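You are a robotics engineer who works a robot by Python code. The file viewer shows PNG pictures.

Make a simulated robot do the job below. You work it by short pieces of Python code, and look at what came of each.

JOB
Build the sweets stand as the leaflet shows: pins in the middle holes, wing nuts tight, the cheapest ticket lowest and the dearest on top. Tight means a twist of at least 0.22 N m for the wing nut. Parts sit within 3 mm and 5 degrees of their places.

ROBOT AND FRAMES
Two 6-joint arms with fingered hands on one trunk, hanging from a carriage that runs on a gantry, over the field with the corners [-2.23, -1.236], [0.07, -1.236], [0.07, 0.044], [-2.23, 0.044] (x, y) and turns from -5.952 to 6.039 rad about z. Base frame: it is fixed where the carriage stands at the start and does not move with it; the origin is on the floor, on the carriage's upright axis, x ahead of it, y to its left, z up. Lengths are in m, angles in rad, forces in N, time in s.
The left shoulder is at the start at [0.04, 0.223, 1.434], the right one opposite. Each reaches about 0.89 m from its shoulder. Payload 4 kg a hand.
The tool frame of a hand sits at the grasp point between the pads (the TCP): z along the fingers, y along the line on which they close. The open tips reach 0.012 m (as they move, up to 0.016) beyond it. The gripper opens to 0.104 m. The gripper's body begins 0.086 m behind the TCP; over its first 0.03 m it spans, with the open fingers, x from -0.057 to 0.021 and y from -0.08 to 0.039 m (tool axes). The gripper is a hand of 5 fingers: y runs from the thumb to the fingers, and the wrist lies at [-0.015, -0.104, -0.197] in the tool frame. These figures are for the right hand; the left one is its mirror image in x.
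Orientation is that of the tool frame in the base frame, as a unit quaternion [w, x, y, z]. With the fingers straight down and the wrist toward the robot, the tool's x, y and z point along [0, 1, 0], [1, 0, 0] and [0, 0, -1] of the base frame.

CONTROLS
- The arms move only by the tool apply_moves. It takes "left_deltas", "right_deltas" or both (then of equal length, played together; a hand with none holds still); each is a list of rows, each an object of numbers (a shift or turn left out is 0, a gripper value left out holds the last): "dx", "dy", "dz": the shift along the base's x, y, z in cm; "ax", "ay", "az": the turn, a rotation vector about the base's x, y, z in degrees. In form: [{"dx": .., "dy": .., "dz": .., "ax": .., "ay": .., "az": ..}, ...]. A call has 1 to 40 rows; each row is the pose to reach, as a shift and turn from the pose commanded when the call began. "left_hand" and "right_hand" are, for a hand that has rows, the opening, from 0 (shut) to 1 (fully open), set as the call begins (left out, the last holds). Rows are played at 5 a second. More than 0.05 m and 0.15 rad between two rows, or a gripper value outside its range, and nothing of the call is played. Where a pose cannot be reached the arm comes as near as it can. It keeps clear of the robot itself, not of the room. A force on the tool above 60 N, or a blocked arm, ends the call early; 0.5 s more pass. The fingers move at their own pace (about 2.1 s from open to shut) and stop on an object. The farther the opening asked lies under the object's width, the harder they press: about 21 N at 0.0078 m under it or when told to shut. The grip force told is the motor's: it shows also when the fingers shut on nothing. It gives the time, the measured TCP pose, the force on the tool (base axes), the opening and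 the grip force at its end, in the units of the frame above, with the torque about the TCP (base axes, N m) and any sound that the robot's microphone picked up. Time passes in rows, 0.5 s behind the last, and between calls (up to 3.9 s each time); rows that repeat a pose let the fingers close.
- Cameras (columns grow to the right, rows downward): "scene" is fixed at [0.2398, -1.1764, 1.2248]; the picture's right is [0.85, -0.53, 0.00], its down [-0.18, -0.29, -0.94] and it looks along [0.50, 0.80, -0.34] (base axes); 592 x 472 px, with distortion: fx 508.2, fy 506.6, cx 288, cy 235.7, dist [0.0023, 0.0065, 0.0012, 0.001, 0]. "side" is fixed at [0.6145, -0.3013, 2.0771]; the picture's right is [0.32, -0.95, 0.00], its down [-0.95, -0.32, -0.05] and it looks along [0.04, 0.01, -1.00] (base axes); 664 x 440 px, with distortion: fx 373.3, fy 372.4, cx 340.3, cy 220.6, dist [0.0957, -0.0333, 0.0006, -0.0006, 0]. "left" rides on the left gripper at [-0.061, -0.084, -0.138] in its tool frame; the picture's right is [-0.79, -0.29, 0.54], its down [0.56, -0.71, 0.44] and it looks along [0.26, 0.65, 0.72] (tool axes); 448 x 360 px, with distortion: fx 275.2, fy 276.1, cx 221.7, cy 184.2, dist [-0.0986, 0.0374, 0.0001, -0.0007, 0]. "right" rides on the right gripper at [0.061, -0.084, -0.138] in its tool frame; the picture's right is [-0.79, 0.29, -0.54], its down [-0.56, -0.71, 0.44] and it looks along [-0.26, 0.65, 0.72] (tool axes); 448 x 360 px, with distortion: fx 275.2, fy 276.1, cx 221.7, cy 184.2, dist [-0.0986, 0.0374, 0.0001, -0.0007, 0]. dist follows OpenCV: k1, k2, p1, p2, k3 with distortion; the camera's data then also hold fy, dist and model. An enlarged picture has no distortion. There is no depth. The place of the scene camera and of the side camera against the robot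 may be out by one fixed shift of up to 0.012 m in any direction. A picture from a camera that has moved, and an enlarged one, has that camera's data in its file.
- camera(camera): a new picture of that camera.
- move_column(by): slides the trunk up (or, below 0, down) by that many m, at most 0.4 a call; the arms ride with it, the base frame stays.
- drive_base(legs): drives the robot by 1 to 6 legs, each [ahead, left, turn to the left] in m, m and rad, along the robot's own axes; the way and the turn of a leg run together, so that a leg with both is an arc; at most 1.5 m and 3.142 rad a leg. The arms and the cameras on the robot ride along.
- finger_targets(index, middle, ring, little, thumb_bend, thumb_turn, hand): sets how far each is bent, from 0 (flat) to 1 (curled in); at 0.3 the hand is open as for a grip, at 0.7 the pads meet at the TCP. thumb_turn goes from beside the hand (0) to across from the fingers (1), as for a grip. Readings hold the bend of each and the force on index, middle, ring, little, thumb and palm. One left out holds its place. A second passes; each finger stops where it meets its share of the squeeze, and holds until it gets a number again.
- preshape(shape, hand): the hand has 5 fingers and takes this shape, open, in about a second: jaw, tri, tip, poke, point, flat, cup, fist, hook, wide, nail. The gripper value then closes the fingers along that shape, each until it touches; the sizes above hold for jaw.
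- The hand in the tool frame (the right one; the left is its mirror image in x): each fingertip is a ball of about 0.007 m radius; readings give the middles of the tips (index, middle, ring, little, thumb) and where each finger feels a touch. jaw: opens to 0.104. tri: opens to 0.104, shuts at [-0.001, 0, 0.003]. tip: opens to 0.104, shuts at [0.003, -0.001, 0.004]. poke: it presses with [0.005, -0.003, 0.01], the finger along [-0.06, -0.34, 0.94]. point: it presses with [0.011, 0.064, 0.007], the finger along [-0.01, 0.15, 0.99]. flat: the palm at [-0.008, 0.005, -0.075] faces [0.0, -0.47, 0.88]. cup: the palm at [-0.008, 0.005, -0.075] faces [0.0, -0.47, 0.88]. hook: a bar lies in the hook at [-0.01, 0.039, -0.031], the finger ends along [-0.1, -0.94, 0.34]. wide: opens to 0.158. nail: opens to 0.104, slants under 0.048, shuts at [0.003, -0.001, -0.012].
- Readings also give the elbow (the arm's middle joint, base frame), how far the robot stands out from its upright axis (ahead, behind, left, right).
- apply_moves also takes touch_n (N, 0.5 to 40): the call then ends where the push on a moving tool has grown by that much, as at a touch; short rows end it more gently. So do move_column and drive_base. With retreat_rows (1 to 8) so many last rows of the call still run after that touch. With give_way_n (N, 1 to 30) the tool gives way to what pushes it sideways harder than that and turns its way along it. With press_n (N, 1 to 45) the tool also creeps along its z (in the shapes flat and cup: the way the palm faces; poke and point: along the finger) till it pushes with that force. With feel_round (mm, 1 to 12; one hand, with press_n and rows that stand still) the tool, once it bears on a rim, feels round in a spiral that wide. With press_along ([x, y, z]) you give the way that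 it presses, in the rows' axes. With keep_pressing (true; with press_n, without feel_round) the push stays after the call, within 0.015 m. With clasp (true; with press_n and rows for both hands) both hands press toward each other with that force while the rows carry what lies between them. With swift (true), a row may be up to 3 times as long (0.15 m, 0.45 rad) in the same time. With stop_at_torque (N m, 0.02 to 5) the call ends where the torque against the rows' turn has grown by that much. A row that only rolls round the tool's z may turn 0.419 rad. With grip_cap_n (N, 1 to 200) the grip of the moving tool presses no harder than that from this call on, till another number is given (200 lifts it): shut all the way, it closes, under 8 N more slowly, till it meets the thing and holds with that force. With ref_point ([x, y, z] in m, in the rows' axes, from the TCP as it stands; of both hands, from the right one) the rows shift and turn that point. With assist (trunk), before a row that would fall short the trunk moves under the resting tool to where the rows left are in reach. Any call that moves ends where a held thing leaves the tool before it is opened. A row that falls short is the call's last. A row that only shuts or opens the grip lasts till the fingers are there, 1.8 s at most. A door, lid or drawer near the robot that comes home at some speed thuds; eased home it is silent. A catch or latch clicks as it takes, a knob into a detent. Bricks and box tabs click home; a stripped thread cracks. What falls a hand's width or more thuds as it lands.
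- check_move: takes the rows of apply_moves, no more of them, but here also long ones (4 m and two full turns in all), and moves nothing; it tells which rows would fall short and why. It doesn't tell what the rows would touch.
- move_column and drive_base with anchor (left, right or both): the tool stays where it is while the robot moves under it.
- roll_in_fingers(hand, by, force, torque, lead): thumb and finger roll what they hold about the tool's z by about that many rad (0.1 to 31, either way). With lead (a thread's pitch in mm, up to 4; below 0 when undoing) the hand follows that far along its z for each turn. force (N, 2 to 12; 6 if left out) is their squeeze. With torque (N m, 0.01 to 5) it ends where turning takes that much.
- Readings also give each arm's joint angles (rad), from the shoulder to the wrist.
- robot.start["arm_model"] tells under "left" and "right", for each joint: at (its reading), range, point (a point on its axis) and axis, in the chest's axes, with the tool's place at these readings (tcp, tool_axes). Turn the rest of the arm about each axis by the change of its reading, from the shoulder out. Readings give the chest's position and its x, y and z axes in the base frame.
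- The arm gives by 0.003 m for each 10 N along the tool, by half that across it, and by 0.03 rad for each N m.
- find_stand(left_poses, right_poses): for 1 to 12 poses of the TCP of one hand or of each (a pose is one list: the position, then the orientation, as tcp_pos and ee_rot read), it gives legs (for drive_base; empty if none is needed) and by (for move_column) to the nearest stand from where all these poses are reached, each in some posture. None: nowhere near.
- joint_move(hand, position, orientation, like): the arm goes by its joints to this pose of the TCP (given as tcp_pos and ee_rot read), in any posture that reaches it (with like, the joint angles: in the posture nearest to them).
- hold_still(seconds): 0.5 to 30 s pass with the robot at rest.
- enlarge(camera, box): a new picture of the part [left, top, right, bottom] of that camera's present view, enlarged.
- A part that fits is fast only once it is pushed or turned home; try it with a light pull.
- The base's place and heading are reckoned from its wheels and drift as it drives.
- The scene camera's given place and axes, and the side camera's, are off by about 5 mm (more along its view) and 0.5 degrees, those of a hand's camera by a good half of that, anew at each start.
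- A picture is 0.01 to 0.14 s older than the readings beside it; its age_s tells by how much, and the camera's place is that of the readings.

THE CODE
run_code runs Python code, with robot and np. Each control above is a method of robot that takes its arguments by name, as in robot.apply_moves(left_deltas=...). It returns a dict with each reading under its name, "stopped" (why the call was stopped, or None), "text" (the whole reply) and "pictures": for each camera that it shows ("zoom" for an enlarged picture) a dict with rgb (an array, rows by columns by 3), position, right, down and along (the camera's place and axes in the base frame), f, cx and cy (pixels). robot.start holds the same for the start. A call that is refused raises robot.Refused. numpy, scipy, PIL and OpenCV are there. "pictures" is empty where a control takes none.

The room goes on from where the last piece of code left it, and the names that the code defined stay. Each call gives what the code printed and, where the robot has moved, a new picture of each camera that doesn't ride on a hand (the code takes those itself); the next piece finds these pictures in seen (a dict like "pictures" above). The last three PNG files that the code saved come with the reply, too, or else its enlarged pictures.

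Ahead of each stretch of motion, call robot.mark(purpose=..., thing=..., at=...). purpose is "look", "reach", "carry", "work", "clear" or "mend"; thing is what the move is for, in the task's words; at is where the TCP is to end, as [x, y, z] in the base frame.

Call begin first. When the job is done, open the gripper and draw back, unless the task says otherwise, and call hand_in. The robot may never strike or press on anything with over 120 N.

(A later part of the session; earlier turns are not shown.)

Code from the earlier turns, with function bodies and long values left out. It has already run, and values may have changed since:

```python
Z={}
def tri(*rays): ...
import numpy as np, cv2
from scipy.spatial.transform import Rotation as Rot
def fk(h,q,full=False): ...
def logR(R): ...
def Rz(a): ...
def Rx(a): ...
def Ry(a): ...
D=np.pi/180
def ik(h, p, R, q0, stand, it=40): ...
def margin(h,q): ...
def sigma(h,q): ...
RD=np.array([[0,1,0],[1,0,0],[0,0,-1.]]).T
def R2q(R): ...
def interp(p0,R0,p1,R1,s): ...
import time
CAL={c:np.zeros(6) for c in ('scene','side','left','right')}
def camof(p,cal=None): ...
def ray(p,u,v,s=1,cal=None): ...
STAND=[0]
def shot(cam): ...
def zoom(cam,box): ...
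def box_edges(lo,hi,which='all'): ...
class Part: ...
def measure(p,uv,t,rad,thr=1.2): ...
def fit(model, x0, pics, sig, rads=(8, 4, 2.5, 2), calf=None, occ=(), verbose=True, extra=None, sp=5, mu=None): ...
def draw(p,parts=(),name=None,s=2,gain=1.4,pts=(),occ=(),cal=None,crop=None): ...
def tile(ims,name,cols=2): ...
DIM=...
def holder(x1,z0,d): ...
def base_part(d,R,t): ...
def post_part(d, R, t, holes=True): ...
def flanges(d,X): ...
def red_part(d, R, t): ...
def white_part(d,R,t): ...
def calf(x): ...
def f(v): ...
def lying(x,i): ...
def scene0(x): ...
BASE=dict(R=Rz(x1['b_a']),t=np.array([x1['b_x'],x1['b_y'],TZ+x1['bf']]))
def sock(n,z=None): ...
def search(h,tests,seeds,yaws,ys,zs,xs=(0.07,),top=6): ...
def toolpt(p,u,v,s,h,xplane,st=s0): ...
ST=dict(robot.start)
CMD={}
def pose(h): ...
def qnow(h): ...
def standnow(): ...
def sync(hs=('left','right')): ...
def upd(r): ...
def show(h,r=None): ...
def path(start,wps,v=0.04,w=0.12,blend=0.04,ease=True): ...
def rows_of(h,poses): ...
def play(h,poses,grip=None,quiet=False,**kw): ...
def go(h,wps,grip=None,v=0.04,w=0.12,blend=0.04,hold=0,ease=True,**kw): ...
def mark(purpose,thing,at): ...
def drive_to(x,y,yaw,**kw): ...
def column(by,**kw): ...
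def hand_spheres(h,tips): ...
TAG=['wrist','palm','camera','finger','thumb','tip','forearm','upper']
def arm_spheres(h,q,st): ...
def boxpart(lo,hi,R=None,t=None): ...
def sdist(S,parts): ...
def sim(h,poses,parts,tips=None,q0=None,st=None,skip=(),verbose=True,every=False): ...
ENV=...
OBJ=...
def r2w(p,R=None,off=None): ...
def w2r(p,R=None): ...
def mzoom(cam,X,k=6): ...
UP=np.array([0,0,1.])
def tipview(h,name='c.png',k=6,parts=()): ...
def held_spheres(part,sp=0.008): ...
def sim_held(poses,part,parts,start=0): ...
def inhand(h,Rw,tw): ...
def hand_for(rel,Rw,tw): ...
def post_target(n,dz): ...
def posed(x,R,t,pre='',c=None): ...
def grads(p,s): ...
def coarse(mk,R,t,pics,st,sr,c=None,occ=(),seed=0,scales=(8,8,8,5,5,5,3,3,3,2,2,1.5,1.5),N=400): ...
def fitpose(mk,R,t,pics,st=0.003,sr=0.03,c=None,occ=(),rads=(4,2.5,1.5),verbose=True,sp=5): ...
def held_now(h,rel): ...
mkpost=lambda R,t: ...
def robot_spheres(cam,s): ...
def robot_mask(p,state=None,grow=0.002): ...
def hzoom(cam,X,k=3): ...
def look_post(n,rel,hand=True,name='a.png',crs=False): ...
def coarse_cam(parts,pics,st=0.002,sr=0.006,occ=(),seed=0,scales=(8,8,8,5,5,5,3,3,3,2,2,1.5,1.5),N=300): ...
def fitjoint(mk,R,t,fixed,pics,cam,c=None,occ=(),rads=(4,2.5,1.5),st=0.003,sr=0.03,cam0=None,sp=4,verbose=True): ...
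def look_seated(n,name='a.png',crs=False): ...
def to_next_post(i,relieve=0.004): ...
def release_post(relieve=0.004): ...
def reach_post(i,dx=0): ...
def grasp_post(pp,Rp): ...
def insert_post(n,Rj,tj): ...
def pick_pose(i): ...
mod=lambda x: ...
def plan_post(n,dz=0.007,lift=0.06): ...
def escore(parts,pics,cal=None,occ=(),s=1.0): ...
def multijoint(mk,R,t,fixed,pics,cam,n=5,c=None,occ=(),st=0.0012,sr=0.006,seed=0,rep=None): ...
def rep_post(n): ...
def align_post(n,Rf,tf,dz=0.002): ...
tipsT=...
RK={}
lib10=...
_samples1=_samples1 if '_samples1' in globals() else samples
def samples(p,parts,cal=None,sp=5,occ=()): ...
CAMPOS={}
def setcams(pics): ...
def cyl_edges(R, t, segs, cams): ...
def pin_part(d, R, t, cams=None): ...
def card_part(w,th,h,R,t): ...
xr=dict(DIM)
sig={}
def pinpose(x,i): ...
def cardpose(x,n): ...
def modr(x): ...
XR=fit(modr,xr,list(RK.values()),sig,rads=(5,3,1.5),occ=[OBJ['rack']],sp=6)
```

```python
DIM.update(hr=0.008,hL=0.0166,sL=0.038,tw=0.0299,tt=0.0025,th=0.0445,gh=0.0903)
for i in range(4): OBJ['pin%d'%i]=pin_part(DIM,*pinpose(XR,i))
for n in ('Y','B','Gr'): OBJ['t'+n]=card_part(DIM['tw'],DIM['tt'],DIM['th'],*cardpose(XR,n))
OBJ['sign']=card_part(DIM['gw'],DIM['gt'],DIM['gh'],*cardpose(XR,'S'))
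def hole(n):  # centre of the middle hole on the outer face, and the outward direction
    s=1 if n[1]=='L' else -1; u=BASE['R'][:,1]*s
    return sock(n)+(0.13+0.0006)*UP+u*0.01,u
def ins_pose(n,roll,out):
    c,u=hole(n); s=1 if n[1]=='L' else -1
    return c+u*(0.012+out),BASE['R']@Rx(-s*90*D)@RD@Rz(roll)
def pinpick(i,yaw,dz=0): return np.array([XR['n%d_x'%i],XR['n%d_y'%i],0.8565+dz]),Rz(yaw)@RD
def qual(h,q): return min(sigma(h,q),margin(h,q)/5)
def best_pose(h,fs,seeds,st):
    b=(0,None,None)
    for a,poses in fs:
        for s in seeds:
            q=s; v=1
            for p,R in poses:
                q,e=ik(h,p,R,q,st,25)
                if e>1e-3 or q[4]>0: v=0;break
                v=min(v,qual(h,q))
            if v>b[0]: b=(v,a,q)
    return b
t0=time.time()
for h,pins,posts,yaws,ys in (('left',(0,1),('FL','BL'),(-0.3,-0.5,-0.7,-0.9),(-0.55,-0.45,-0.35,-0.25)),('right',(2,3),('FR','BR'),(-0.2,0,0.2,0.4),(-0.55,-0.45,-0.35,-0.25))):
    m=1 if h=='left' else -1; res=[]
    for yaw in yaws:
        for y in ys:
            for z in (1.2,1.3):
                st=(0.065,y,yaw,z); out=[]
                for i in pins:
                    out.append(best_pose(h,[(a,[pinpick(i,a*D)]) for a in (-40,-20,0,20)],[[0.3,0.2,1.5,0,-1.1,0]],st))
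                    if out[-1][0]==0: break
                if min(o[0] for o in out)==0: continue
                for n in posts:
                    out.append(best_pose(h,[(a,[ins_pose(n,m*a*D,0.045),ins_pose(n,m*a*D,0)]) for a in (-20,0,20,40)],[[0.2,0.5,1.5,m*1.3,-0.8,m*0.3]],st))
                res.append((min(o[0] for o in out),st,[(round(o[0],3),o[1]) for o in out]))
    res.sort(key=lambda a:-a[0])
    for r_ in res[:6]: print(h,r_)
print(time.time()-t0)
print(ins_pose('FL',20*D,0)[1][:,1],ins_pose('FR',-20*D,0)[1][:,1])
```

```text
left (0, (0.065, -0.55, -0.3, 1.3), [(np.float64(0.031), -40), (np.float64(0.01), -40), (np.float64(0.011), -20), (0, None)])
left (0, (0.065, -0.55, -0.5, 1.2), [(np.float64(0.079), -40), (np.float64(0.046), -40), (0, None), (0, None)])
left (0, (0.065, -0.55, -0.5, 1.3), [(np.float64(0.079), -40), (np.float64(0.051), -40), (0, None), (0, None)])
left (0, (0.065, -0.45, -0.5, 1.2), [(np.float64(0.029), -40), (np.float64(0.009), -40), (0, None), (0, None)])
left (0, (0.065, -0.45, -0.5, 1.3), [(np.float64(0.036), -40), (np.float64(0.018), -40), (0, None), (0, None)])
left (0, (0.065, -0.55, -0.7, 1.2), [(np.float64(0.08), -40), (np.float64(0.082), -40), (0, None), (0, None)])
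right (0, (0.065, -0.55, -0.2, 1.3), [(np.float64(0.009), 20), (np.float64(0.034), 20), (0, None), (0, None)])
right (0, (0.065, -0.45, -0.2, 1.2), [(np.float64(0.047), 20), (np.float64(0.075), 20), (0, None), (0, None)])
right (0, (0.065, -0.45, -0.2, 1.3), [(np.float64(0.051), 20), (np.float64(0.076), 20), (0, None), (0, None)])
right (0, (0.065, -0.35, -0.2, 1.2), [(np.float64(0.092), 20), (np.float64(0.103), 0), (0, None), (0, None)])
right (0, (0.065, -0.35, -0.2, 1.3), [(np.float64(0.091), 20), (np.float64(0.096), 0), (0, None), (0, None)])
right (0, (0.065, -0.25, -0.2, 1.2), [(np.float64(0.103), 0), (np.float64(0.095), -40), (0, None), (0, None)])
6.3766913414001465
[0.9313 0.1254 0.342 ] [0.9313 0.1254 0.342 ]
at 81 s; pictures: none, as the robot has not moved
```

```python
def ins_pose(n,roll,out):   # roll>0 raises the wrist
    c,u=hole(n); s=1 if n[1]=='L' else -1
    return c+u*(0.012+out),BASE['R']@Rx(-s*90*D)@RD@Rz(-s*roll)
t0=time.time(); RES={}
for h,pins,posts,yaws,ys in (('left',(0,1),('FL','BL'),(0,-0.2,-0.4,-0.6,-0.8),(-0.75,-0.65,-0.55,-0.45,-0.35,-0.25)),('right',(2,3),('FR','BR'),(-0.2,0,0.2,0.4,0.6),(-0.75,-0.65,-0.55,-0.45,-0.35,-0.25))):
    m=1 if h=='left' else -1; res=[]
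    for yaw in yaws:
        for y in ys:
            for z in (1.2,1.3):
                st=(0.065,y,yaw,z); out=[]
                for i in pins:
                    out.append(best_pose(h,[(a,[pinpick(i,m*a*D)]) for a in (-60,-30,0,30)],[[0.3,0.2,1.5,0,-1.1,0]],st))
                for n in posts:
                    out.append(best_pose(h,[(a,[ins_pose(n,a*D,0.045),ins_pose(n,a*D,0)]) for a in (-15,0,20,40,60)],[[0.2,0.5,1.5,1.3,-0.8,0.3]],st))
                res.append((round(min(o[0] for o in out),3),st,[(float(round(o[0],3)),o[1]) for o in out]))
    res.sort(key=lambda a:-a[0]); RES[h]=res
    for r_ in res[:8]: print(h,r_)
print(time.time()-t0)
```

```text
left (0, (0.065, -0.75, 0, 1.2), [(0.056, -60), (0.037, -60), (0.0, None), (0.0, None)])
left (0, (0.065, -0.75, 0, 1.3), [(0.068, -60), (0.043, -60), (0.0, None), (0.0, None)])
left (0, (0.065, -0.65, 0, 1.2), [(0.019, -60), (0.0, None), (0.0, None), (0.0, None)])
left (0, (0.065, -0.65, 0, 1.3), [(0.027, -60), (0.005, -60), (0.0, None), (0.0, None)])
left (0, (0.065, -0.55, 0, 1.2), [(0.0, None), (0.0, None), (0.05, 40), (0.0, None)])
left (0, (0.065, -0.55, 0, 1.3), [(0.0, None), (0.0, None), (0.0, None), (0.0, None)])
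left (0, (0.065, -0.45, 0, 1.2), [(0.0, None), (0.0, None), (0.076, 40), (0.0, None)])
left (0, (0.065, -0.45, 0, 1.3), [(0.0, None), (0.0, None), (0.066, 40), (0.0, None)])
right (np.float64(0.066), (0.065, -0.55, 0.6, 1.3), [(0.094, 30), (0.071, 30), (0.091, 60), (0.066, 60)])
right (np.float64(0.065), (0.065, -0.55, 0.4, 1.2), [(0.082, 0), (0.065, 0), (0.083, 60), (0.076, 40)])
right (np.float64(0.058), (0.065, -0.45, 0.2, 1.2), [(0.096, 0), (0.09, 0), (0.085, 20), (0.058, 40)])
right (np.float64(0.053), (0.065, -0.35, 0.2, 1.2), [(0.09, 30), (0.085, 30), (0.1, 40), (0.053, 40)])
right (np.float64(0.052), (0.065, -0.45, 0.4, 1.3), [(0.105, 30), (0.091, 30), (0.098, 60), (0.052, 40)])
right (np.float64(0.05), (0.065, -0.65, 0.4, 1.2), [(0.081, -30), (0.086, -60), (0.05, -15), (0.052, 40)])
right (np.float64(0.049), (0.065, -0.65, 0.6, 1.2), [(0.067, 0), (0.049, 0), (0.087, 60), (0.079, 40)])
right (np.float64(0.047), (0.065, -0.65, 0.6, 1.3), [(0.107, 0), (0.091, 0), (0.087, 60), (0.047, 40)])
15.657588958740234
at 81 s; pictures: none, as the robot has not moved
```

```python
t0=time.time(); res=[]
for yaw in (-0.1,-0.2,-0.3,-0.4,-0.5):
    for y in (-0.64,-0.6,-0.56,-0.52,-0.48):
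        for z in (1.12,1.2,1.28):
            st=(0.065,y,yaw,z); out=[]
            for i in (0,1): out.append(best_pose('left',[(a,[pinpick(i,a*D)]) for a in (-90,-60,-30)],[[0.3,0.2,1.5,0,-1.1,0]],st))
            out.append(best_pose('left',[(a,[ins_pose('FL',a*D,0.045),ins_pose('FL',a*D,0)]) for a in (-30,-10,10,30,50,70)],[[0.2,0.8,1.2,1.8,-0.8,0.0]],st))
            res.append((round(min(o[0] for o in out),3),st,[(float(round(o[0],3)),o[1]) for o in out],out[-1][2]))
res.sort(key=lambda a:-a[0])
for r_ in res[:6]: print(r_)
# both hands at one stand
for pair in (('BL','BR'),('FL','FR')):
    res=[]
    for yaw in (-0.1,0,0.1,0.2):
        for y in (-0.35,-0.3,-0.25,-0.2):
            for z in (1.12,1.2,1.28):
                st=(0.065,y,yaw,z)
                out=[best_pose(h,[(a,[ins_pose(n,a*D,0.045),ins_pose(n,a*D,0)]) for a in (0,20,40)],[[0.2,0.5,1.5,1.3,-0.8,0.3]],st) for h,n in zip(('left','right'),pair)]
                res.append((round(min(o[0] for o in out),3),st,[(float(round(o[0],3)),o[1]) for o in out]))
    res.sort(key=lambda a:-a[0])
    for r_ in res[:4]: print(pair,r_)
res=[]
for yaw in (-0.6,-0.4,-0.2,0):
    for y in (-0.75,-0.65,-0.55):
        for z in (1.2,1.28):
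            st=(0.065,y,yaw,z)
            out=[best_pose(h,[(a,[pinpick(i,a*D)]) for a in (-60,-30,0,30,60)],[[0.3,0.2,1.5,0,-1.1,0]],st) for h,i in (('left',0),('left',1),('right',2),('right',3))]
            res.append((round(min(o[0] for o in out),3),st,[(float(round(o[0],3)),o[1]) for o in out]))
res.sort(key=lambda a:-a[0])
for r_ in res[:6]: print('pick',r_)
print(time.time()-t0)
```

```text
(np.float64(0.033), (0.065, -0.52, -0.3, 1.28), [(0.053, -90), (0.033, -90), (0.041, 50)], array([-0.2811,  1.2845,  1.178 ,  2.6416, -0.99  ,  0.6155]))
(np.float64(0.028), (0.065, -0.56, -0.3, 1.28), [(0.068, -90), (0.046, -90), (0.028, 50)], array([-0.1485,  1.2321,  0.9881,  2.5381, -1.1622,  0.6111]))
(np.float64(0.026), (0.065, -0.56, -0.2, 1.28), [(0.046, -90), (0.026, -90), (0.027, 50)], array([ 0.1359,  1.0713,  1.0051,  2.1837, -1.2495,  0.7671]))
(np.float64(0.025), (0.065, -0.6, -0.2, 1.2), [(0.042, -60), (0.035, -90), (0.025, 30)], array([ 0.0529,  1.2368,  0.9699,  2.5597, -1.203 ,  0.3945]))
(np.float64(0.023), (0.065, -0.56, -0.3, 1.2), [(0.048, -60), (0.042, -90), (0.023, 70)], array([-0.2893,  1.4986,  1.0992,  2.6623, -1.2516,  1.0044]))
(np.float64(0.022), (0.065, -0.48, -0.3, 1.28), [(0.039, -90), (0.022, -90), (0.043, 70)], array([-0.2237,  1.2766,  1.3301,  2.3725, -1.0457,  1.1438]))
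('BL', 'BR') (np.float64(0.062), (0.065, -0.3, 0.2, 1.12), [(0.062, 20), (0.065, 20)])
('BL', 'BR') (np.float64(0.058), (0.065, -0.35, 0.1, 1.12), [(0.062, 20), (0.058, 20)])
('BL', 'BR') (np.float64(0.056), (0.065, -0.25, 0.2, 1.12), [(0.068, 20), (0.056, 20)])
('BL', 'BR') (np.float64(0.051), (0.065, -0.3, 0.1, 1.12), [(0.075, 40), (0.051, 20)])
('FL', 'FR') (np.float64(0.106), (0.065, -0.3, 0.1, 1.12), [(0.111, 40), (0.106, 40)])
('FL', 'FR') (np.float64(0.105), (0.065, -0.35, 0.1, 1.12), [(0.105, 40), (0.105, 40)])
('FL', 'FR') (np.float64(0.103), (0.065, -0.35, 0.2, 1.12), [(0.103, 40), (0.106, 40)])
('FL', 'FR') (np.float64(0.1), (0.065, -0.35, 0.2, 1.2), [(0.102, 40), (0.1, 40)])
pick (np.float64(0.005), (0.065, -0.55, -0.2, 1.28), [(0.026, -60), (0.005, -60), (0.034, 60), (0.056, 60)])
pick (np.float64(0.003), (0.065, -0.65, 0, 1.28), [(0.025, -60), (0.003, -60), (0.034, 60), (0.059, 60)])
pick (np.float64(0.002), (0.065, -0.55, -0.4, 1.28), [(0.072, -60), (0.045, -60), (0.002, 60), (0.004, 30)])
pick (0, (0.065, -0.75, -0.6, 1.2), [(0.035, 0), (0.069, 0), (0.0, None), (0.0, None)])
pick (0, (0.065, -0.75, -0.6, 1.28), [(0.079, 30), (0.096, 0), (0.0, None), (0.0, None)])
pick (0, (0.065, -0.65, -0.6, 1.2), [(0.068, -30), (0.084, -60), (0.0, None), (0.0, None)])
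15.564638614654541
at 81 s; pictures: none, as the robot has not moved
```

```python
lib11=r'''
def at_stand(pose_,st_from,st_to):
    p,R=pose_; Q=Rz(st_to[2]-st_from[2])
    return Q@(p-np.array([st_from[0],st_from[1],st_from[3]]))+np.array([st_to[0],st_to[1],st_to[3]]),Q@R
def sim_drive(st_to,parts,state=None,st_from=None,n=10,extra=None):
    # state: {hand:(q,tips)}
    a=np.array(standnow() if st_from is None else st_from); b=np.array(st_to,float)
    for h in ('left','right'):
        q,tips=(state or {}).get(h,(qnow(h),ST[h+'_fingertips'])); HS=hand_spheres(h,tips); C=[]
        if extra and h in extra: HS=np.vstack([HS,extra[h]])
        for s in np.linspace(0,1,n):
            st=a*(1-s)+b*s; p,R=fk(h,q); Rb=Rz(st[2]); p=Rb@p+np.array([st[0],st[1],st[3]]); R=Rb@R
            S=HS.copy(); S[:,:3]=S[:,:3]@R.T+p; C.append(sdist(np.vstack([S,arm_spheres(h,q,st)]),parts))
        print('drive',h,min(C,key=lambda c:c[0]),'ends',p)
'''
open('lib11.py','w').write(lib11); exec(lib11)
SA=(0.065,-0.62,-0.55,standnow()[3])
for a in (-50,-35,-20):
    for i in (0,1):
        q,e=ik('left',*pinpick(i,a*D),[0.3,0.2,1.5,0,-1.1,0],SA); print(a,i,q.round(2),round(e,4),round(qual('left',q),3))
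TRAV_A=(np.array([0.53,-0.60,0.93]),Rz(-35*D)@RD)
trav=at_stand(TRAV_A,SA,standnow()); print(trav[0])
p0,R0=CMD['left']; p1=p0+0.003*UP-R0[:,2]*0.03
ps=path((p1,R0),[(p1-R0[:,2]*0.025+[-0.03,0,0.0],R0),(np.array([0.52,-0.08,0.94]),interp(p1,R0,*trav,0.45)[1]),trav],v=0.04,w=0.125)
o=sim('left',ps,{**ENV,**OBJ},tipsT)
sim_drive(SA,{**ENV,**OBJ},{'left':(o['q'],tipsT)})
pp,Rp=pinpick(0,-35*D)
sim('left',path(TRAV_A,[(pp+0.05*UP+[-0.02,0,0],Rp),(pp,Rp)]),{k:v for k,v in {**ENV,**OBJ}.items() if k!='pin0'},tipsT,o['q'],SA)
for SB in [(0.065,-0.31,-0.2,1.29),(0.065,-0.28,-0.15,1.29),(0.065,-0.25,-0.1,1.29),(0.065,-0.3,0.0,1.29)]:
  for n in ('BL','FL'):
    print(SB,n,[(a,round(best_pose('left',[(a,[ins_pose(n,a*D,0.05),ins_pose(n,a*D,0)])],[[0.2,0.5,1.5,1.3,-0.8,0.3]],SB)[0],3)) for a in (0,15,30,45)])
```

```text
-50 0 [ 0.11  0.34  1.84  0.51 -1.31 -0.22] 0.0 0.106
-50 1 [ 0.22  0.15  1.76  0.34 -1.36 -0.27] 0.0 0.11
-35 0 [ 0.1   0.25  1.86  0.26 -1.3   0.01] 0.0 0.109
-35 1 [ 0.2   0.06  1.76  0.1  -1.32 -0.05] 0.0 0.093
-20 0 [ 0.1   0.15  1.84  0.01 -1.32  0.23] 0.0 0.111
-20 1 [ 0.2  -0.02  1.74 -0.15 -1.3   0.19] 0.0 0.076
[ 0.4939 -0.1318  0.93  ]
{'n': 16, 'err': np.float64(0.1367), 'margin': np.float64(0.0), 'sigma': np.float64(0.0), 'dq': np.float64(0.64), 'clear': (0, 0.0334, 'PFL', 'tip'), 'q': array([-1.12,  2.57,  2.45,  2.86,  1.14,  0.01])}
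drive left (0.0791, 'PFL', 'finger') ends [ 0.5337 -0.5554  0.9226]
drive right (0.2186, 'table', 'tip') ends [ 0.1628 -1.1006  0.9069]
{'n': 7, 'err': np.float64(0.1251), 'margin': np.float64(0.0), 'sigma': np.float64(0.05), 'dq': np.float64(0.13), 'clear': (6, 0.0106, 'rack', 'tip'), 'q': array([-1.15,  2.57,  1.89,  2.86,  0.67, -0.1 ])}
(0.065, -0.31, -0.2, 1.29) BL [(0, np.float64(0.035)), (15, np.float64(0.049)), (30, np.float64(0.056)), (45, np.float64(0.058))]
(0.065, -0.31, -0.2, 1.29) FL [(0, np.float64(0.049)), (15, np.float64(0.046)), (30, np.float64(0.054)), (45, np.float64(0.065))]
(0.065, -0.28, -0.15, 1.29) BL [(0, np.float64(0.039)), (15, np.float64(0.052)), (30, np.float64(0.059)), (45, np.float64(0.062))]
(0.065, -0.28, -0.15, 1.29) FL [(0, np.float64(0.053)), (15, np.float64(0.054)), (30, np.float64(0.061)), (45, np.float64(0.075))]
(0.065, -0.25, -0.1, 1.29) BL [(0, np.float64(0.041)), (15, np.float64(0.052)), (30, np.float64(0.061)), (45, np.float64(0.065))]
(0.065, -0.25, -0.1, 1.29) FL [(0, np.float64(0.056)), (15, np.float64(0.059)), (30, np.float64(0.071)), (45, np.float64(0.085))]
(0.065, -0.3, 0.0, 1.29) BL [(0, 0), (15, np.float64(0.019)), (30, np.float64(0.035)), (45, np.float64(0.034))]
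(0.065, -0.3, 0.0, 1.29) FL [(0, np.float64(0.066)), (15, np.float64(0.07)), (30, np.float64(0.08)), (45, np.float64(0.091))]
at 81 s; pictures: none, as the robot has not moved
```

```python
lib12=r'''
def fkw(h,q,st):
    p,R=fk(h,q); Rb=Rz(st[2]); return Rb@p+np.array([st[0],st[1],st[3]]),Rb@R
def jwps(h,qa,qb,st=None,n=8):
    st=standnow() if st is None else st
    return [fkw(h,np.array(qa)*(1-s)+np.array(qb)*s,st) for s in np.linspace(0,1,n+1)[1:]]
def qat(h,pose_,q0=None,st=None):
    st=standnow() if st is None else st
    q,e=ik(h,*pose_,qnow(h) if q0 is None else q0,st,60)
    if e>1e-3: print('IK error',e,q)
    return q
SEEDD=[0.2,0.3,1.7,0.2,-1.2,0]
'''
open('lib12.py','w').write(lib12); exec(lib12)
p2=p1-R0[:,2]*0.03+[-0.005,0,0.005]
qa=qat('left',(p2,R0)); qb=qat('left',trav,SEEDD); print(qa,qb)
ps=path((p1,R0),[(p2,R0)]+jwps('left',qa,qb),v=0.04,w=0.125,blend=0.02)
o=sim('left',ps,{**ENV,**OBJ},tipsT,every=True)
sim_drive(SA,{**ENV,**OBJ},{'left':(o['q'],tipsT)})
sim('left',path(TRAV_A,[(pp+0.05*UP+[-0.02,0,0],Rp),(pp,Rp)]),{k:v for k,v in {**ENV,**OBJ}.items() if k!='pin0'},tipsT,o['q'],SA)
print(robot.check_move(left_deltas=rows_of('left',ps))['text'])
```

```text
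[-0.128   0.8235  1.4608  2.7229 -0.6792 -0.3516] [-0.1179 -0.0308  2.4061  0.0144 -1.6438 -0.0691]
[ 0.6238 -0.0761  0.9399] [-0.11  0.78  1.48  2.65 -0.65 -0.31] 0.0 (0.0389, 'PFL', 'tip')
[ 0.6069 -0.0775  0.936 ] [-0.13  0.8   1.49  2.65 -0.71 -0.35] 0.0 (0.0361, 'PFL', 'tip')
[ 0.588  -0.105   0.9266] [-0.13  0.76  1.53  2.52 -0.75 -0.34] 0.0 (0.0105, 'PFL', 'tip')
[ 0.5694 -0.1314  0.9171] [-0.13  0.72  1.58  2.38 -0.8  -0.32] 0.0 (0.0076, 'PFL', 'finger')
[ 0.5523 -0.153   0.9074] [-0.13  0.68  1.63  2.24 -0.85 -0.3 ] 0.0 (0.0116, 'PFL', 'finger')
[ 0.5354 -0.1738  0.8977] [-0.13  0.63  1.68  2.1  -0.9  -0.29] 0.0 (0.0297, 'PFL', 'finger')
[ 0.5216 -0.1904  0.8882] [-0.13  0.58  1.73  1.95 -0.95 -0.27] 0.0 (0.0325, 'PFL', 'finger')
[ 0.5097 -0.2044  0.879 ] [-0.13  0.54  1.78  1.8  -1.   -0.25] 0.0 (0.0389, 'PFL', 'finger')
[ 0.5004 -0.2155  0.8709] [-0.12  0.49  1.84  1.65 -1.06 -0.23] 0.0 (0.0463, 'PFL', 'finger')
[ 0.4954 -0.2222  0.8643] [-0.12  0.44  1.9   1.49 -1.11 -0.21] 0.0 (0.0512, 'PFL', 'finger')
[ 0.4924 -0.2265  0.8595] [-0.12  0.39  1.95  1.32 -1.17 -0.2 ] 0.0 (0.0561, 'PFL', 'finger')
[ 0.4936 -0.2254  0.8584] [-0.12  0.34  2.01  1.15 -1.23 -0.18] 0.0 (0.0573, 'PFL', 'finger')
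[ 0.4959 -0.2218  0.8596] [-0.12  0.28  2.07  0.98 -1.29 -0.16] 0.0 (0.0576, 'PFL', 'finger')
[ 0.5001 -0.213   0.8656] [-0.12  0.23  2.13  0.82 -1.35 -0.14] 0.0 (0.0555, 'PFL', 'finger')
[ 0.5035 -0.2019  0.8737] [-0.12  0.17  2.19  0.65 -1.42 -0.13] 0.0 (0.0547, 'PFL', 'finger')
[ 0.5051 -0.1869  0.8856] [-0.13  0.13  2.25  0.49 -1.47 -0.1 ] 0.0 (0.0563, 'PFL', 'finger')
[ 0.5051 -0.1709  0.8984] [-0.12  0.07  2.3   0.33 -1.53 -0.09] 0.0 (0.0599, 'PFL', 'finger')
[ 0.5001 -0.1528  0.913 ] [-0.13  0.03  2.36  0.19 -1.59 -0.07] 0.0 (0.0712, 'PFL', 'finger')
[ 0.496  -0.1388  0.9244] [-0.12 -0.01  2.39  0.07 -1.63 -0.07] 0.0 (0.0734, 'PFL', 'finger')
[ 0.4939 -0.1318  0.93  ] [-0.12 -0.03  2.41  0.01 -1.64 -0.07] 0.0 (0.0744, 'PFL', 'finger')
{'n': 20, 'err': np.float64(0.0), 'margin': np.float64(0.11), 'sigma': np.float64(0.061), 'dq': np.float64(0.17), 'clear': (3, 0.0076, 'PFL', 'finger'), 'q': array([-0.12, -0.03,  2.41,  0.01, -1.64, -0.07])}
drive left (0.0743, 'PFL', 'finger') ends [ 0.5306 -0.5988  0.9312]
drive right (0.2186, 'table', 'tip') ends [ 0.1628 -1.1006  0.9069]
{'n': 7, 'err': np.float64(0.0), 'margin': np.float64(0.14), 'sigma': np.float64(0.063), 'dq': np.float64(0.12), 'clear': (6, 0.0106, 'rack', 'tip'), 'q': array([ 0.1 ,  0.25,  1.86,  0.26, -1.3 ,  0.01])}
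every row is in reach
left fingertips at the last pose, as now bent (base frame): [[0.503, -0.142, 0.925], [0.508, -0.126, 0.926], [0.497, -0.105, 0.994], [0.498, -0.089, 1.0], [0.478, -0.128, 0.926]]
at 81 s; pictures: scene, side
```

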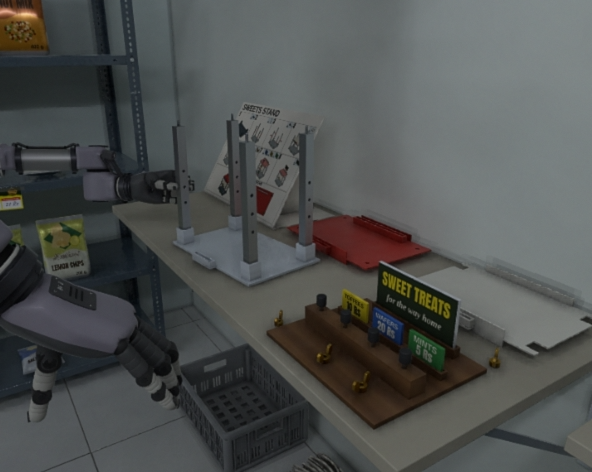

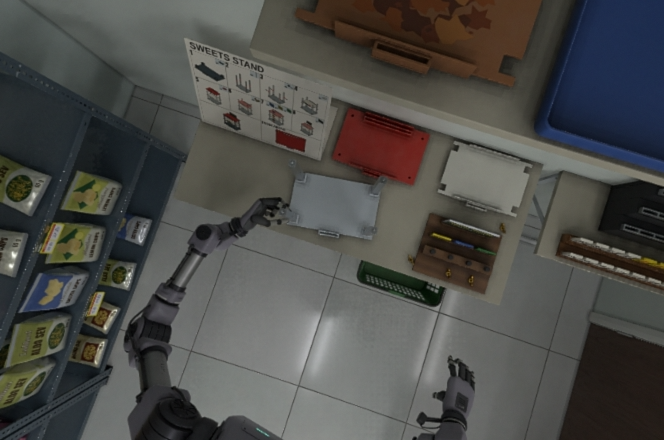

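```python
lib13=r'''
def near_parts(parts,a,b,r=0.45):
    out={}
    for n,P in parts.items():
        lo=P.E.reshape(-1,3).min(0); hi=P.E.reshape(-1,3).max(0)
        d=np.linalg.norm(np.maximum(0,np.maximum(lo-np.maximum(a,b),np.minimum(a,b)-hi)))
        if d<r: out[n]=P
    return out
class World:
    def __init__(s,parts):
        s.C=[];s.H=[];s.R=[];s.N=[]
        for n,P in parts.items():
            for lo,hi in P.B:
                lo=np.array(lo);hi=np.array(hi); s.C.append(P.R@((lo+hi)/2)+P.t); s.H.append(np.abs(hi-lo)/2); s.R.append(P.R); s.N.append(n)
        s.C=np.array(s.C); s.H=np.array(s.H); s.R=np.array(s.R); s.CR=np.einsum('bi,bij->bj',s.C,s.R); s.RR=s.R.transpose(1,0,2).reshape(3,-1)
    def dist(s,S):
        X=(S[:,:3]@s.RR).reshape(len(S),-1,3)-s.CR[None]; q=np.abs(X)-s.H[None]
        d=np.sqrt((np.maximum(q,0)**2).sum(2))+np.minimum(q.max(2),0)-S[:,3:4]; i,j=np.unravel_index(d.argmin(),d.shape)
        return float(d[i,j]),s.N[j],TAG[int(S[i,4])]
def evalpath(h,poses,W,HS,q0,st):
    q=np.array(q0,float); Q=[q];C=[];sg_=[]
    for p,R in poses:
        q,e=ik(h,p,R,q,st,12)
        if e>1.5e-3: return None
        S=HS.copy(); S[:,:3]=S[:,:3]@R.T+p; C.append(W.dist(np.vstack([S,arm_spheres(h,q,st)]))); Q.append(q); sg_.append(min(sigma(h,q),margin(h,q)/5))
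    Q=np.array(Q); return Q,C,np.array(sg_)
def plan(h,start,goal,parts,tips=None,pre=(),post=(),q0=None,st=None,held=None,nmid=1,iters=90,clear=0.03,qgoal=None,v=0.04,w=0.125,blend=0.04,seed=0,spread=0.06,mids=None,verbose=True):
    st=standnow() if st is None else st; q0=qnow(h) if q0 is None else q0
    HS=hand_spheres(h,ST[h+'_fingertips'] if tips is None else tips)
    if held is not None: HS=np.vstack([HS,held])
    W=World(parts); rs=np.random.RandomState(seed); pre=list(pre); post=list(post)
    a=pre[-1] if pre else start; b=post[0] if post else goal
    base=mids if mids is not None else [interp(*a,*b,(k+1)/(nmid+1)) for k in range(nmid)]; nm=len(base)
    def build(x): return path(start,pre+[(base[k][0]+x[k,:3],Rot.from_rotvec(x[k,3:]).as_matrix()@base[k][1]) for k in range(nm)]+post+[goal],v,w,blend)
    def clr(p):
        return min(clear,0.004+0.35*min(np.linalg.norm(p-start[0]),np.linalg.norm(p-goal[0])))
    def cost(x):
        ps=build(x); o=evalpath(h,ps,W,HS,q0,st)
        if o is None: return 1e3+np.abs(x).sum(),ps,None
        Q,C,sg_=o; c=0; P=[start]+ps
        c+=sum(np.linalg.norm(P[i+1][0]-P[i][0])+0.15*np.linalg.norm(logR(P[i+1][1]@P[i][1].T)) for i in range(len(ps)))+0.03*np.abs(np.diff(Q,axis=0)).sum()
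        c+=sum(30*max(0,clr(p)-d[0])+(3 if d[0]<0 else 0) for (p,R),d in zip(ps,C))+6*np.maximum(0,0.045-sg_).sum()+3*max(0,np.abs(np.diff(Q,axis=0)).max()-0.25)
        if qgoal is not None and np.abs(Q[-1]-qgoal).max()>0.3: c+=50
        return c,ps,o
    x=np.zeros((nm,6)); best=cost(x); sc=np.r_[[spread]*3,[spread*6]*3]
    for it in range(iters if nm else 0):
        f=1.0 if best[0]>40 else max(0.12,1-it/iters*1.3)
        x2=(x if best[0]<40 else 0)+rs.randn(nm,6)*sc*f*(rs.rand(nm,6)<0.6)*(1.5 if best[0]>40 else 1); c=cost(x2)
        if c[0]<best[0]: best=c; x=x2
    c,ps,o=best
    if o is None: print('NO PATH'); return None,None
    Q,C,sg_=o; k=int(np.argmin([d[0]-clr(p) for (p,R),d in zip(ps,C)]))
    if verbose: print('plan cost %.2f rows %d qual %.3f dq %.2f tight'%(c,len(ps),sg_.min(),np.abs(np.diff(Q,axis=0)).max()),k,C[k],'min %.4f'%min(d[0] for d in C),'q',Q[-1].round(2),'mid',[(base[k][0]+x[k,:3]).round(3) for k in range(nm)])
    return ps,Q[-1]
def ALL(*skip): return {k:v for k,v in {**ENV,**OBJ}.items() if k not in skip}
'''
open('lib13.py','w').write(lib13); exec(lib13)
TRAV_A=(np.array([0.55,-0.60,0.93]),Rz(-35*D)@RD)
trav=at_stand(TRAV_A,SA,standnow()); qb=qat('left',trav,SEEDD)
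t0=time.time()
ps,qe=plan('left',(p1,R0),trav,ALL(),tipsT,qgoal=qb,nmid=2,iters=150); print(time.time()-t0)
sim_drive(SA,ALL(),{'left':(qe,tipsT)})
print(robot.check_move(left_deltas=rows_of('left',ps))['text'])
```

```text
plan cost 0.79 rows 18 qual 0.030 dq 0.22 tight 14 (0.02759610260616671, 'PFL', 'finger') min 0.0243 q [-0.08  0.04  2.36  0.07 -1.63 -0.02] mid [array([ 0.566, -0.073,  0.93 ]), array([ 0.569, -0.08 ,  0.925])]
14.311565637588501
drive left (0.055, 'PFL', 'finger') ends [ 0.55 -0.6   0.93]
drive right (0.2186, 'table', 'tip') ends [ 0.1628 -1.1006  0.9069]
every row is in reach
left fingertips at the last pose, as now bent (base frame): [[0.522, -0.135, 0.925], [0.526, -0.119, 0.926], [0.516, -0.099, 0.994], [0.517, -0.082, 1.0], [0.497, -0.121, 0.926]]
at 81 s; pictures: scene, side
```

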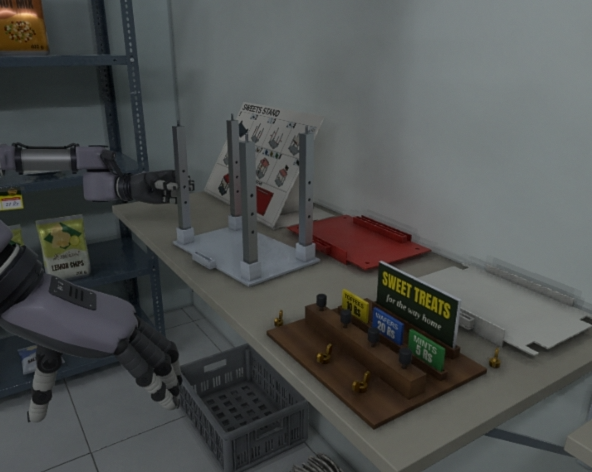

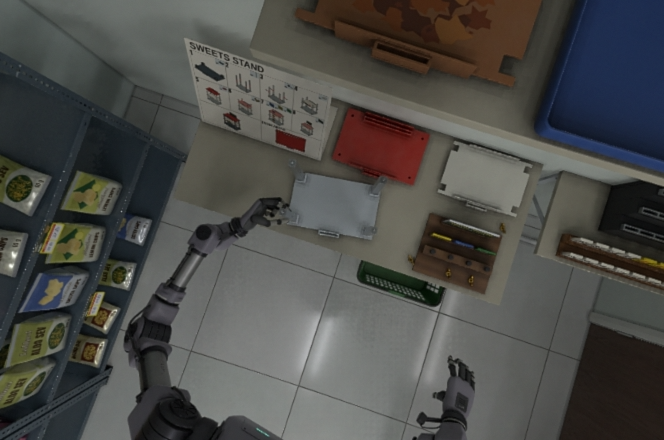

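```python
p0,R0=CMD['left']; pr=p0+0.003*UP
mark('clear','post',trav[0])
r=play('left',[(pr,R0)]*3+[(pr-R0[:,2]*0.01,R0),(p1,R0)]+ps,grip=0.33)
for n in ('FL','BL','FR','BR'): look_seated(n,None)
mark('reach','pin',pinpick(0,0)[0])
r=drive_to(*SA[:3])
CAL['off%d'%STAND[0]]=CAL['off1'].copy()
hp=robot_mask(shot('left'))
setcams([hp])
def rackparts(): return [pin_part(DIM,*pinpose(XR,i)) for i in range(4) if 'pin%d'%i in OBJ]+[OBJ[k] for k in ('tY','tB','tGr','sign') if k in OBJ]
draw(hp,rackparts()+[OBJ['white'],OBJ['red']],'a.png',s=3,occ=[OBJ['rack']])
```

```text
t=85.9 left p [ 0.5119 -0.1239  0.9276] err mm [-0.9  1.2 -2.4] deg [0.27 0.21 0.31] F [0.8, 0.4, 0.3] T [0.02, 0.01, -0.03] w 0.0351 g 0.1 ff [0.0, 0.0, 0.0, 0.1, 0.0, 0.1] q [-0.08  0.04  2.36  0.06 -1.63 -0.02] chest z 1.2947 stopped None
    {"left joints allow a turn about the tool's z of": [1.571, -0.349]}
FL tilt [-0.2   0.11 -0.44] foot mm [-0.06  0.13  0.54] top mm [0.42 1.02 0.54]
BL tilt [-0.07  0.06 -0.31] foot mm [0.08 0.43 0.54] top mm [0.33 0.76 0.54]
FR tilt [-0.09  0.09 -0.79] foot mm [0.13 0.01 0.53] top mm [0.55 0.42 0.53]
BR tilt [-0.07  0.09  0.1 ] foot mm [-0.15 -0.12  0.55] top mm [0.25 0.22 0.55]
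stand [ 0.0587 -0.6155 -0.5457  1.2949] [0.0576, -0.6161, -0.549] None
at 88 s; pictures: scene, side, a.png
```

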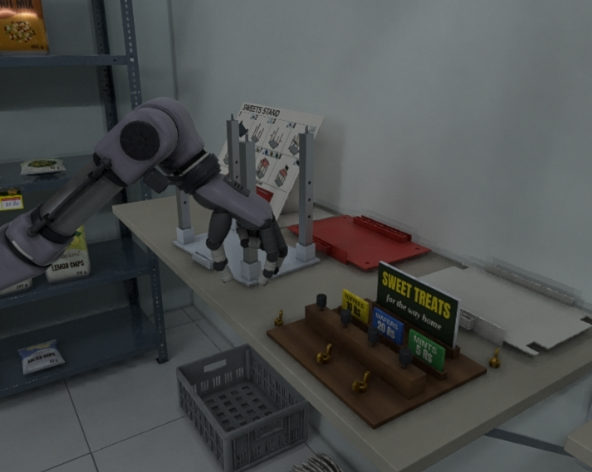

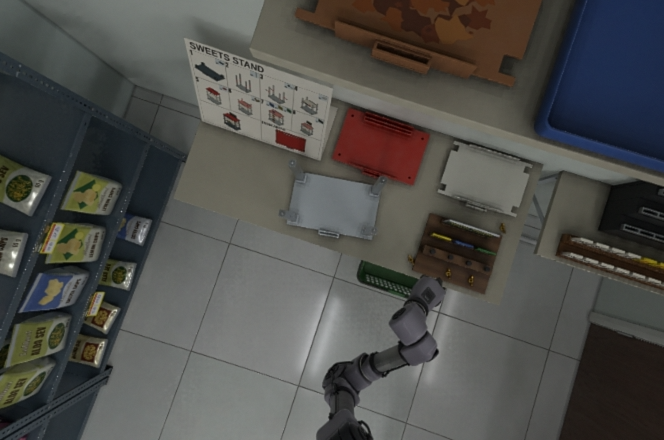

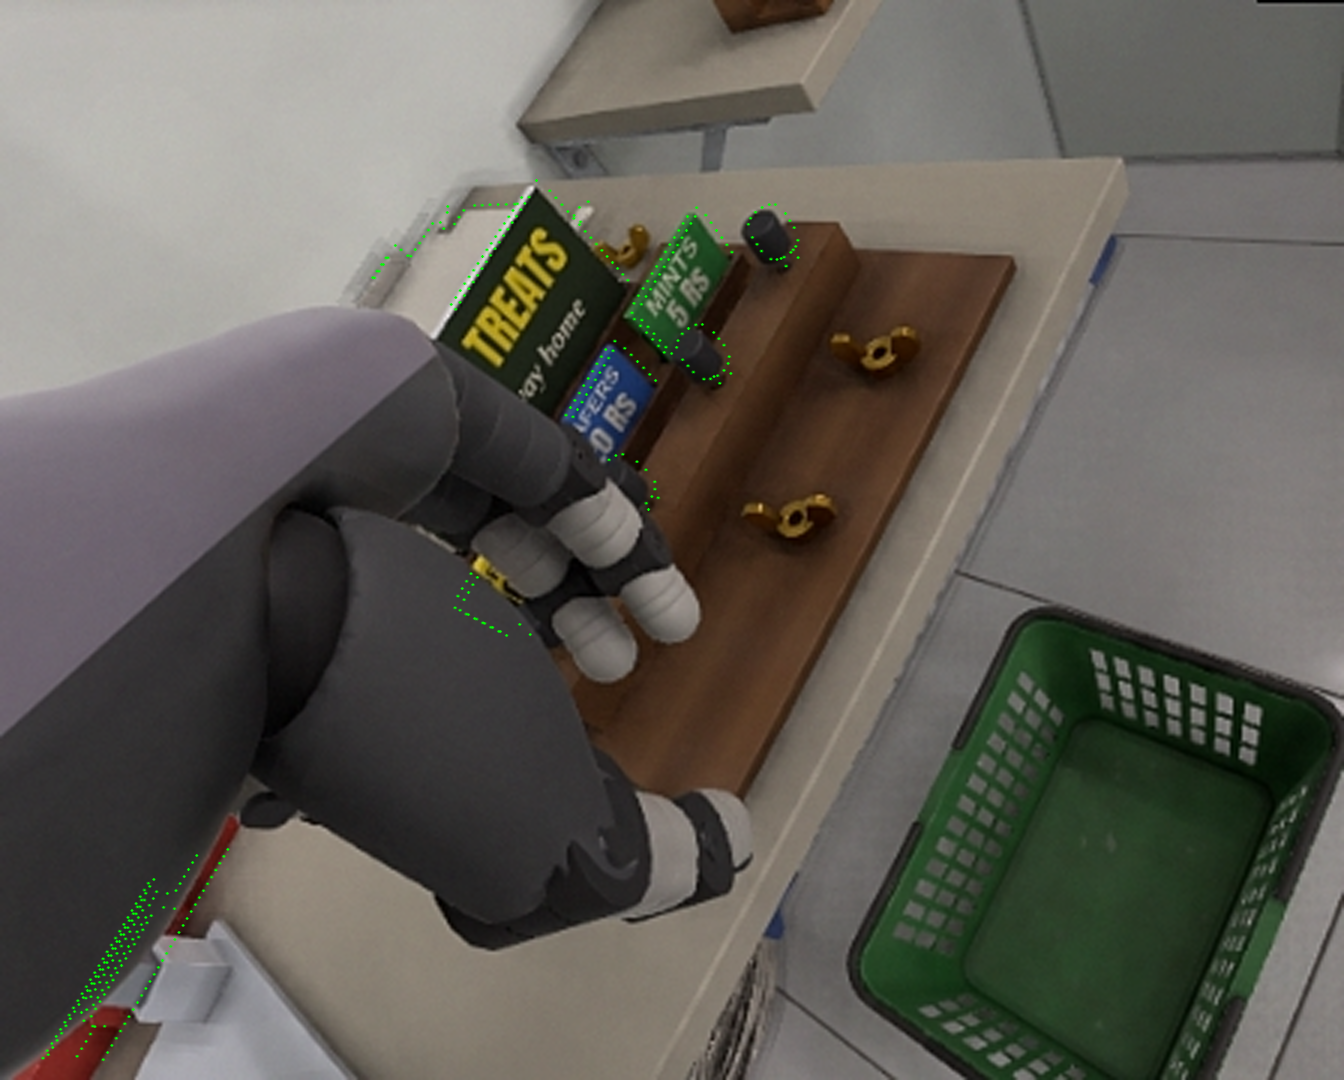

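```python
lib14=r'''
def est_off(h,pics,parts,occ=(),verbose=True,st=0.003):
    setcams(pics)
    parts=parts() if callable(parts) else parts
    key='off%d'%STAND[0]; o0=CAL[key].copy(); best=None
    # grid start, then edge fit
    for dx in np.arange(-3,3.1)*st*0.6:
        for dy in np.arange(-3,3.1)*st*0.6:
            sc=escore(parts,pics,{**CAL,key:o0+[dx,dy,0]},occ,s=3.0)
            if best is None or sc>best[0]: best=(sc,o0+[dx,dy,0])
    x={key+'_x':best[1][0],key+'_y':best[1][1],key+'_a':o0[2]}; sig={key+'_x':0.003,key+'_y':0.003,key+'_a':0.002}
    for i in range(6): x[h+str(i)]=CAL[h][i]; sig[h+str(i)]=0.0004 if i<3 else 0.0015
    x=fit(lambda x:parts,x,pics,sig,rads=(6,3,1.5),calf=calf,occ=occ,verbose=verbose)
    c=calf(x); CAL[key]=c[key]; print(key,o0,'->',CAL[key]); return c
'''
open('lib14.py','w').write(lib14); exec(lib14)
hz=[robot_mask(zoom('left',b)) for b in ([130,45,290,175],[0,260,125,360])]
c=est_off('left',hz,lambda:rackparts()+[OBJ['base'],OBJ['PBR']],[OBJ['rack']])
tile([draw(p,rackparts()+[OBJ['base'],OBJ['PBR']],s=2,cal=c,occ=[OBJ['rack']]) for p in hz],'a.png')
def pin_grasp(h,i,yaw):
    p,R=pinpick(i,yaw); m=1 if h=='left' else -1
    return w2r(p-R@np.array([m*0.001,-0.0015,0]),R)
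pp,Rp=pin_grasp('left',0,-35*D)
ps=path(CMD['left'],[(pp+0.045*UP+[-0.015,0,0],Rp),(pp+0.016*UP,Rp)],v=0.035)
sim('left',ps,ALL())
r=play('left',ps)
hz=[hzoom('left',OBJ['pin0'].t,3)]; setcams(hz)
draw(hz[0],rackparts(),'b.png',s=2,occ=[OBJ['rack']],pts=[r2w(pose('left')[0]+pose('left')[1]@np.array(t)) for t in ST['left_fingertips']])
zz=tipview('left')
```

```text
left n=265 med=0.24  left n=212 med=0.30
off2_x=0.0006(0.0006)  off2_y=-0.0056(0.0006)  off2_a=0.0032(0.0013)  left0=0.0010(0.0004)  left1=0.0017(0.0004)  left2=0.0033(0.0003)  left3=-0.0110(0.0011)  left4=0.0025(0.0009)  left5=-0.0009(0.0009)
off2 [ 0.0033 -0.0031  0.0026] -> [ 0.0006 -0.0056  0.0032]
{'n': 6, 'err': np.float64(0.0), 'margin': np.float64(0.19), 'sigma': np.float64(0.066), 'dq': np.float64(0.12), 'clear': (5, 0.0082, 'pin0', 'tip'), 'q': array([ 0.13,  0.26,  1.87,  0.27, -1.35,  0.01])}
t=89.9 left p [ 0.6702 -0.5967  0.871 ] err mm [-2.4 -0.3 -1.5] deg [0.05 0.15 0.36] F [0.1, -0.4, 0.6] T [0.02, -0.03, -0.04] w 0.0351 g 0.0 ff [0.0, 0.0, 0.1, 0.1, 0.0, 0.0] q [ 0.13  0.25  1.87  0.26 -1.35  0.02] chest z 1.295 stopped None
    {"left joints allow a turn about the tool's z of": [1.745, -2.094]}
at 90 s; pictures: scene, side, a.png, b.png, c.png
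```

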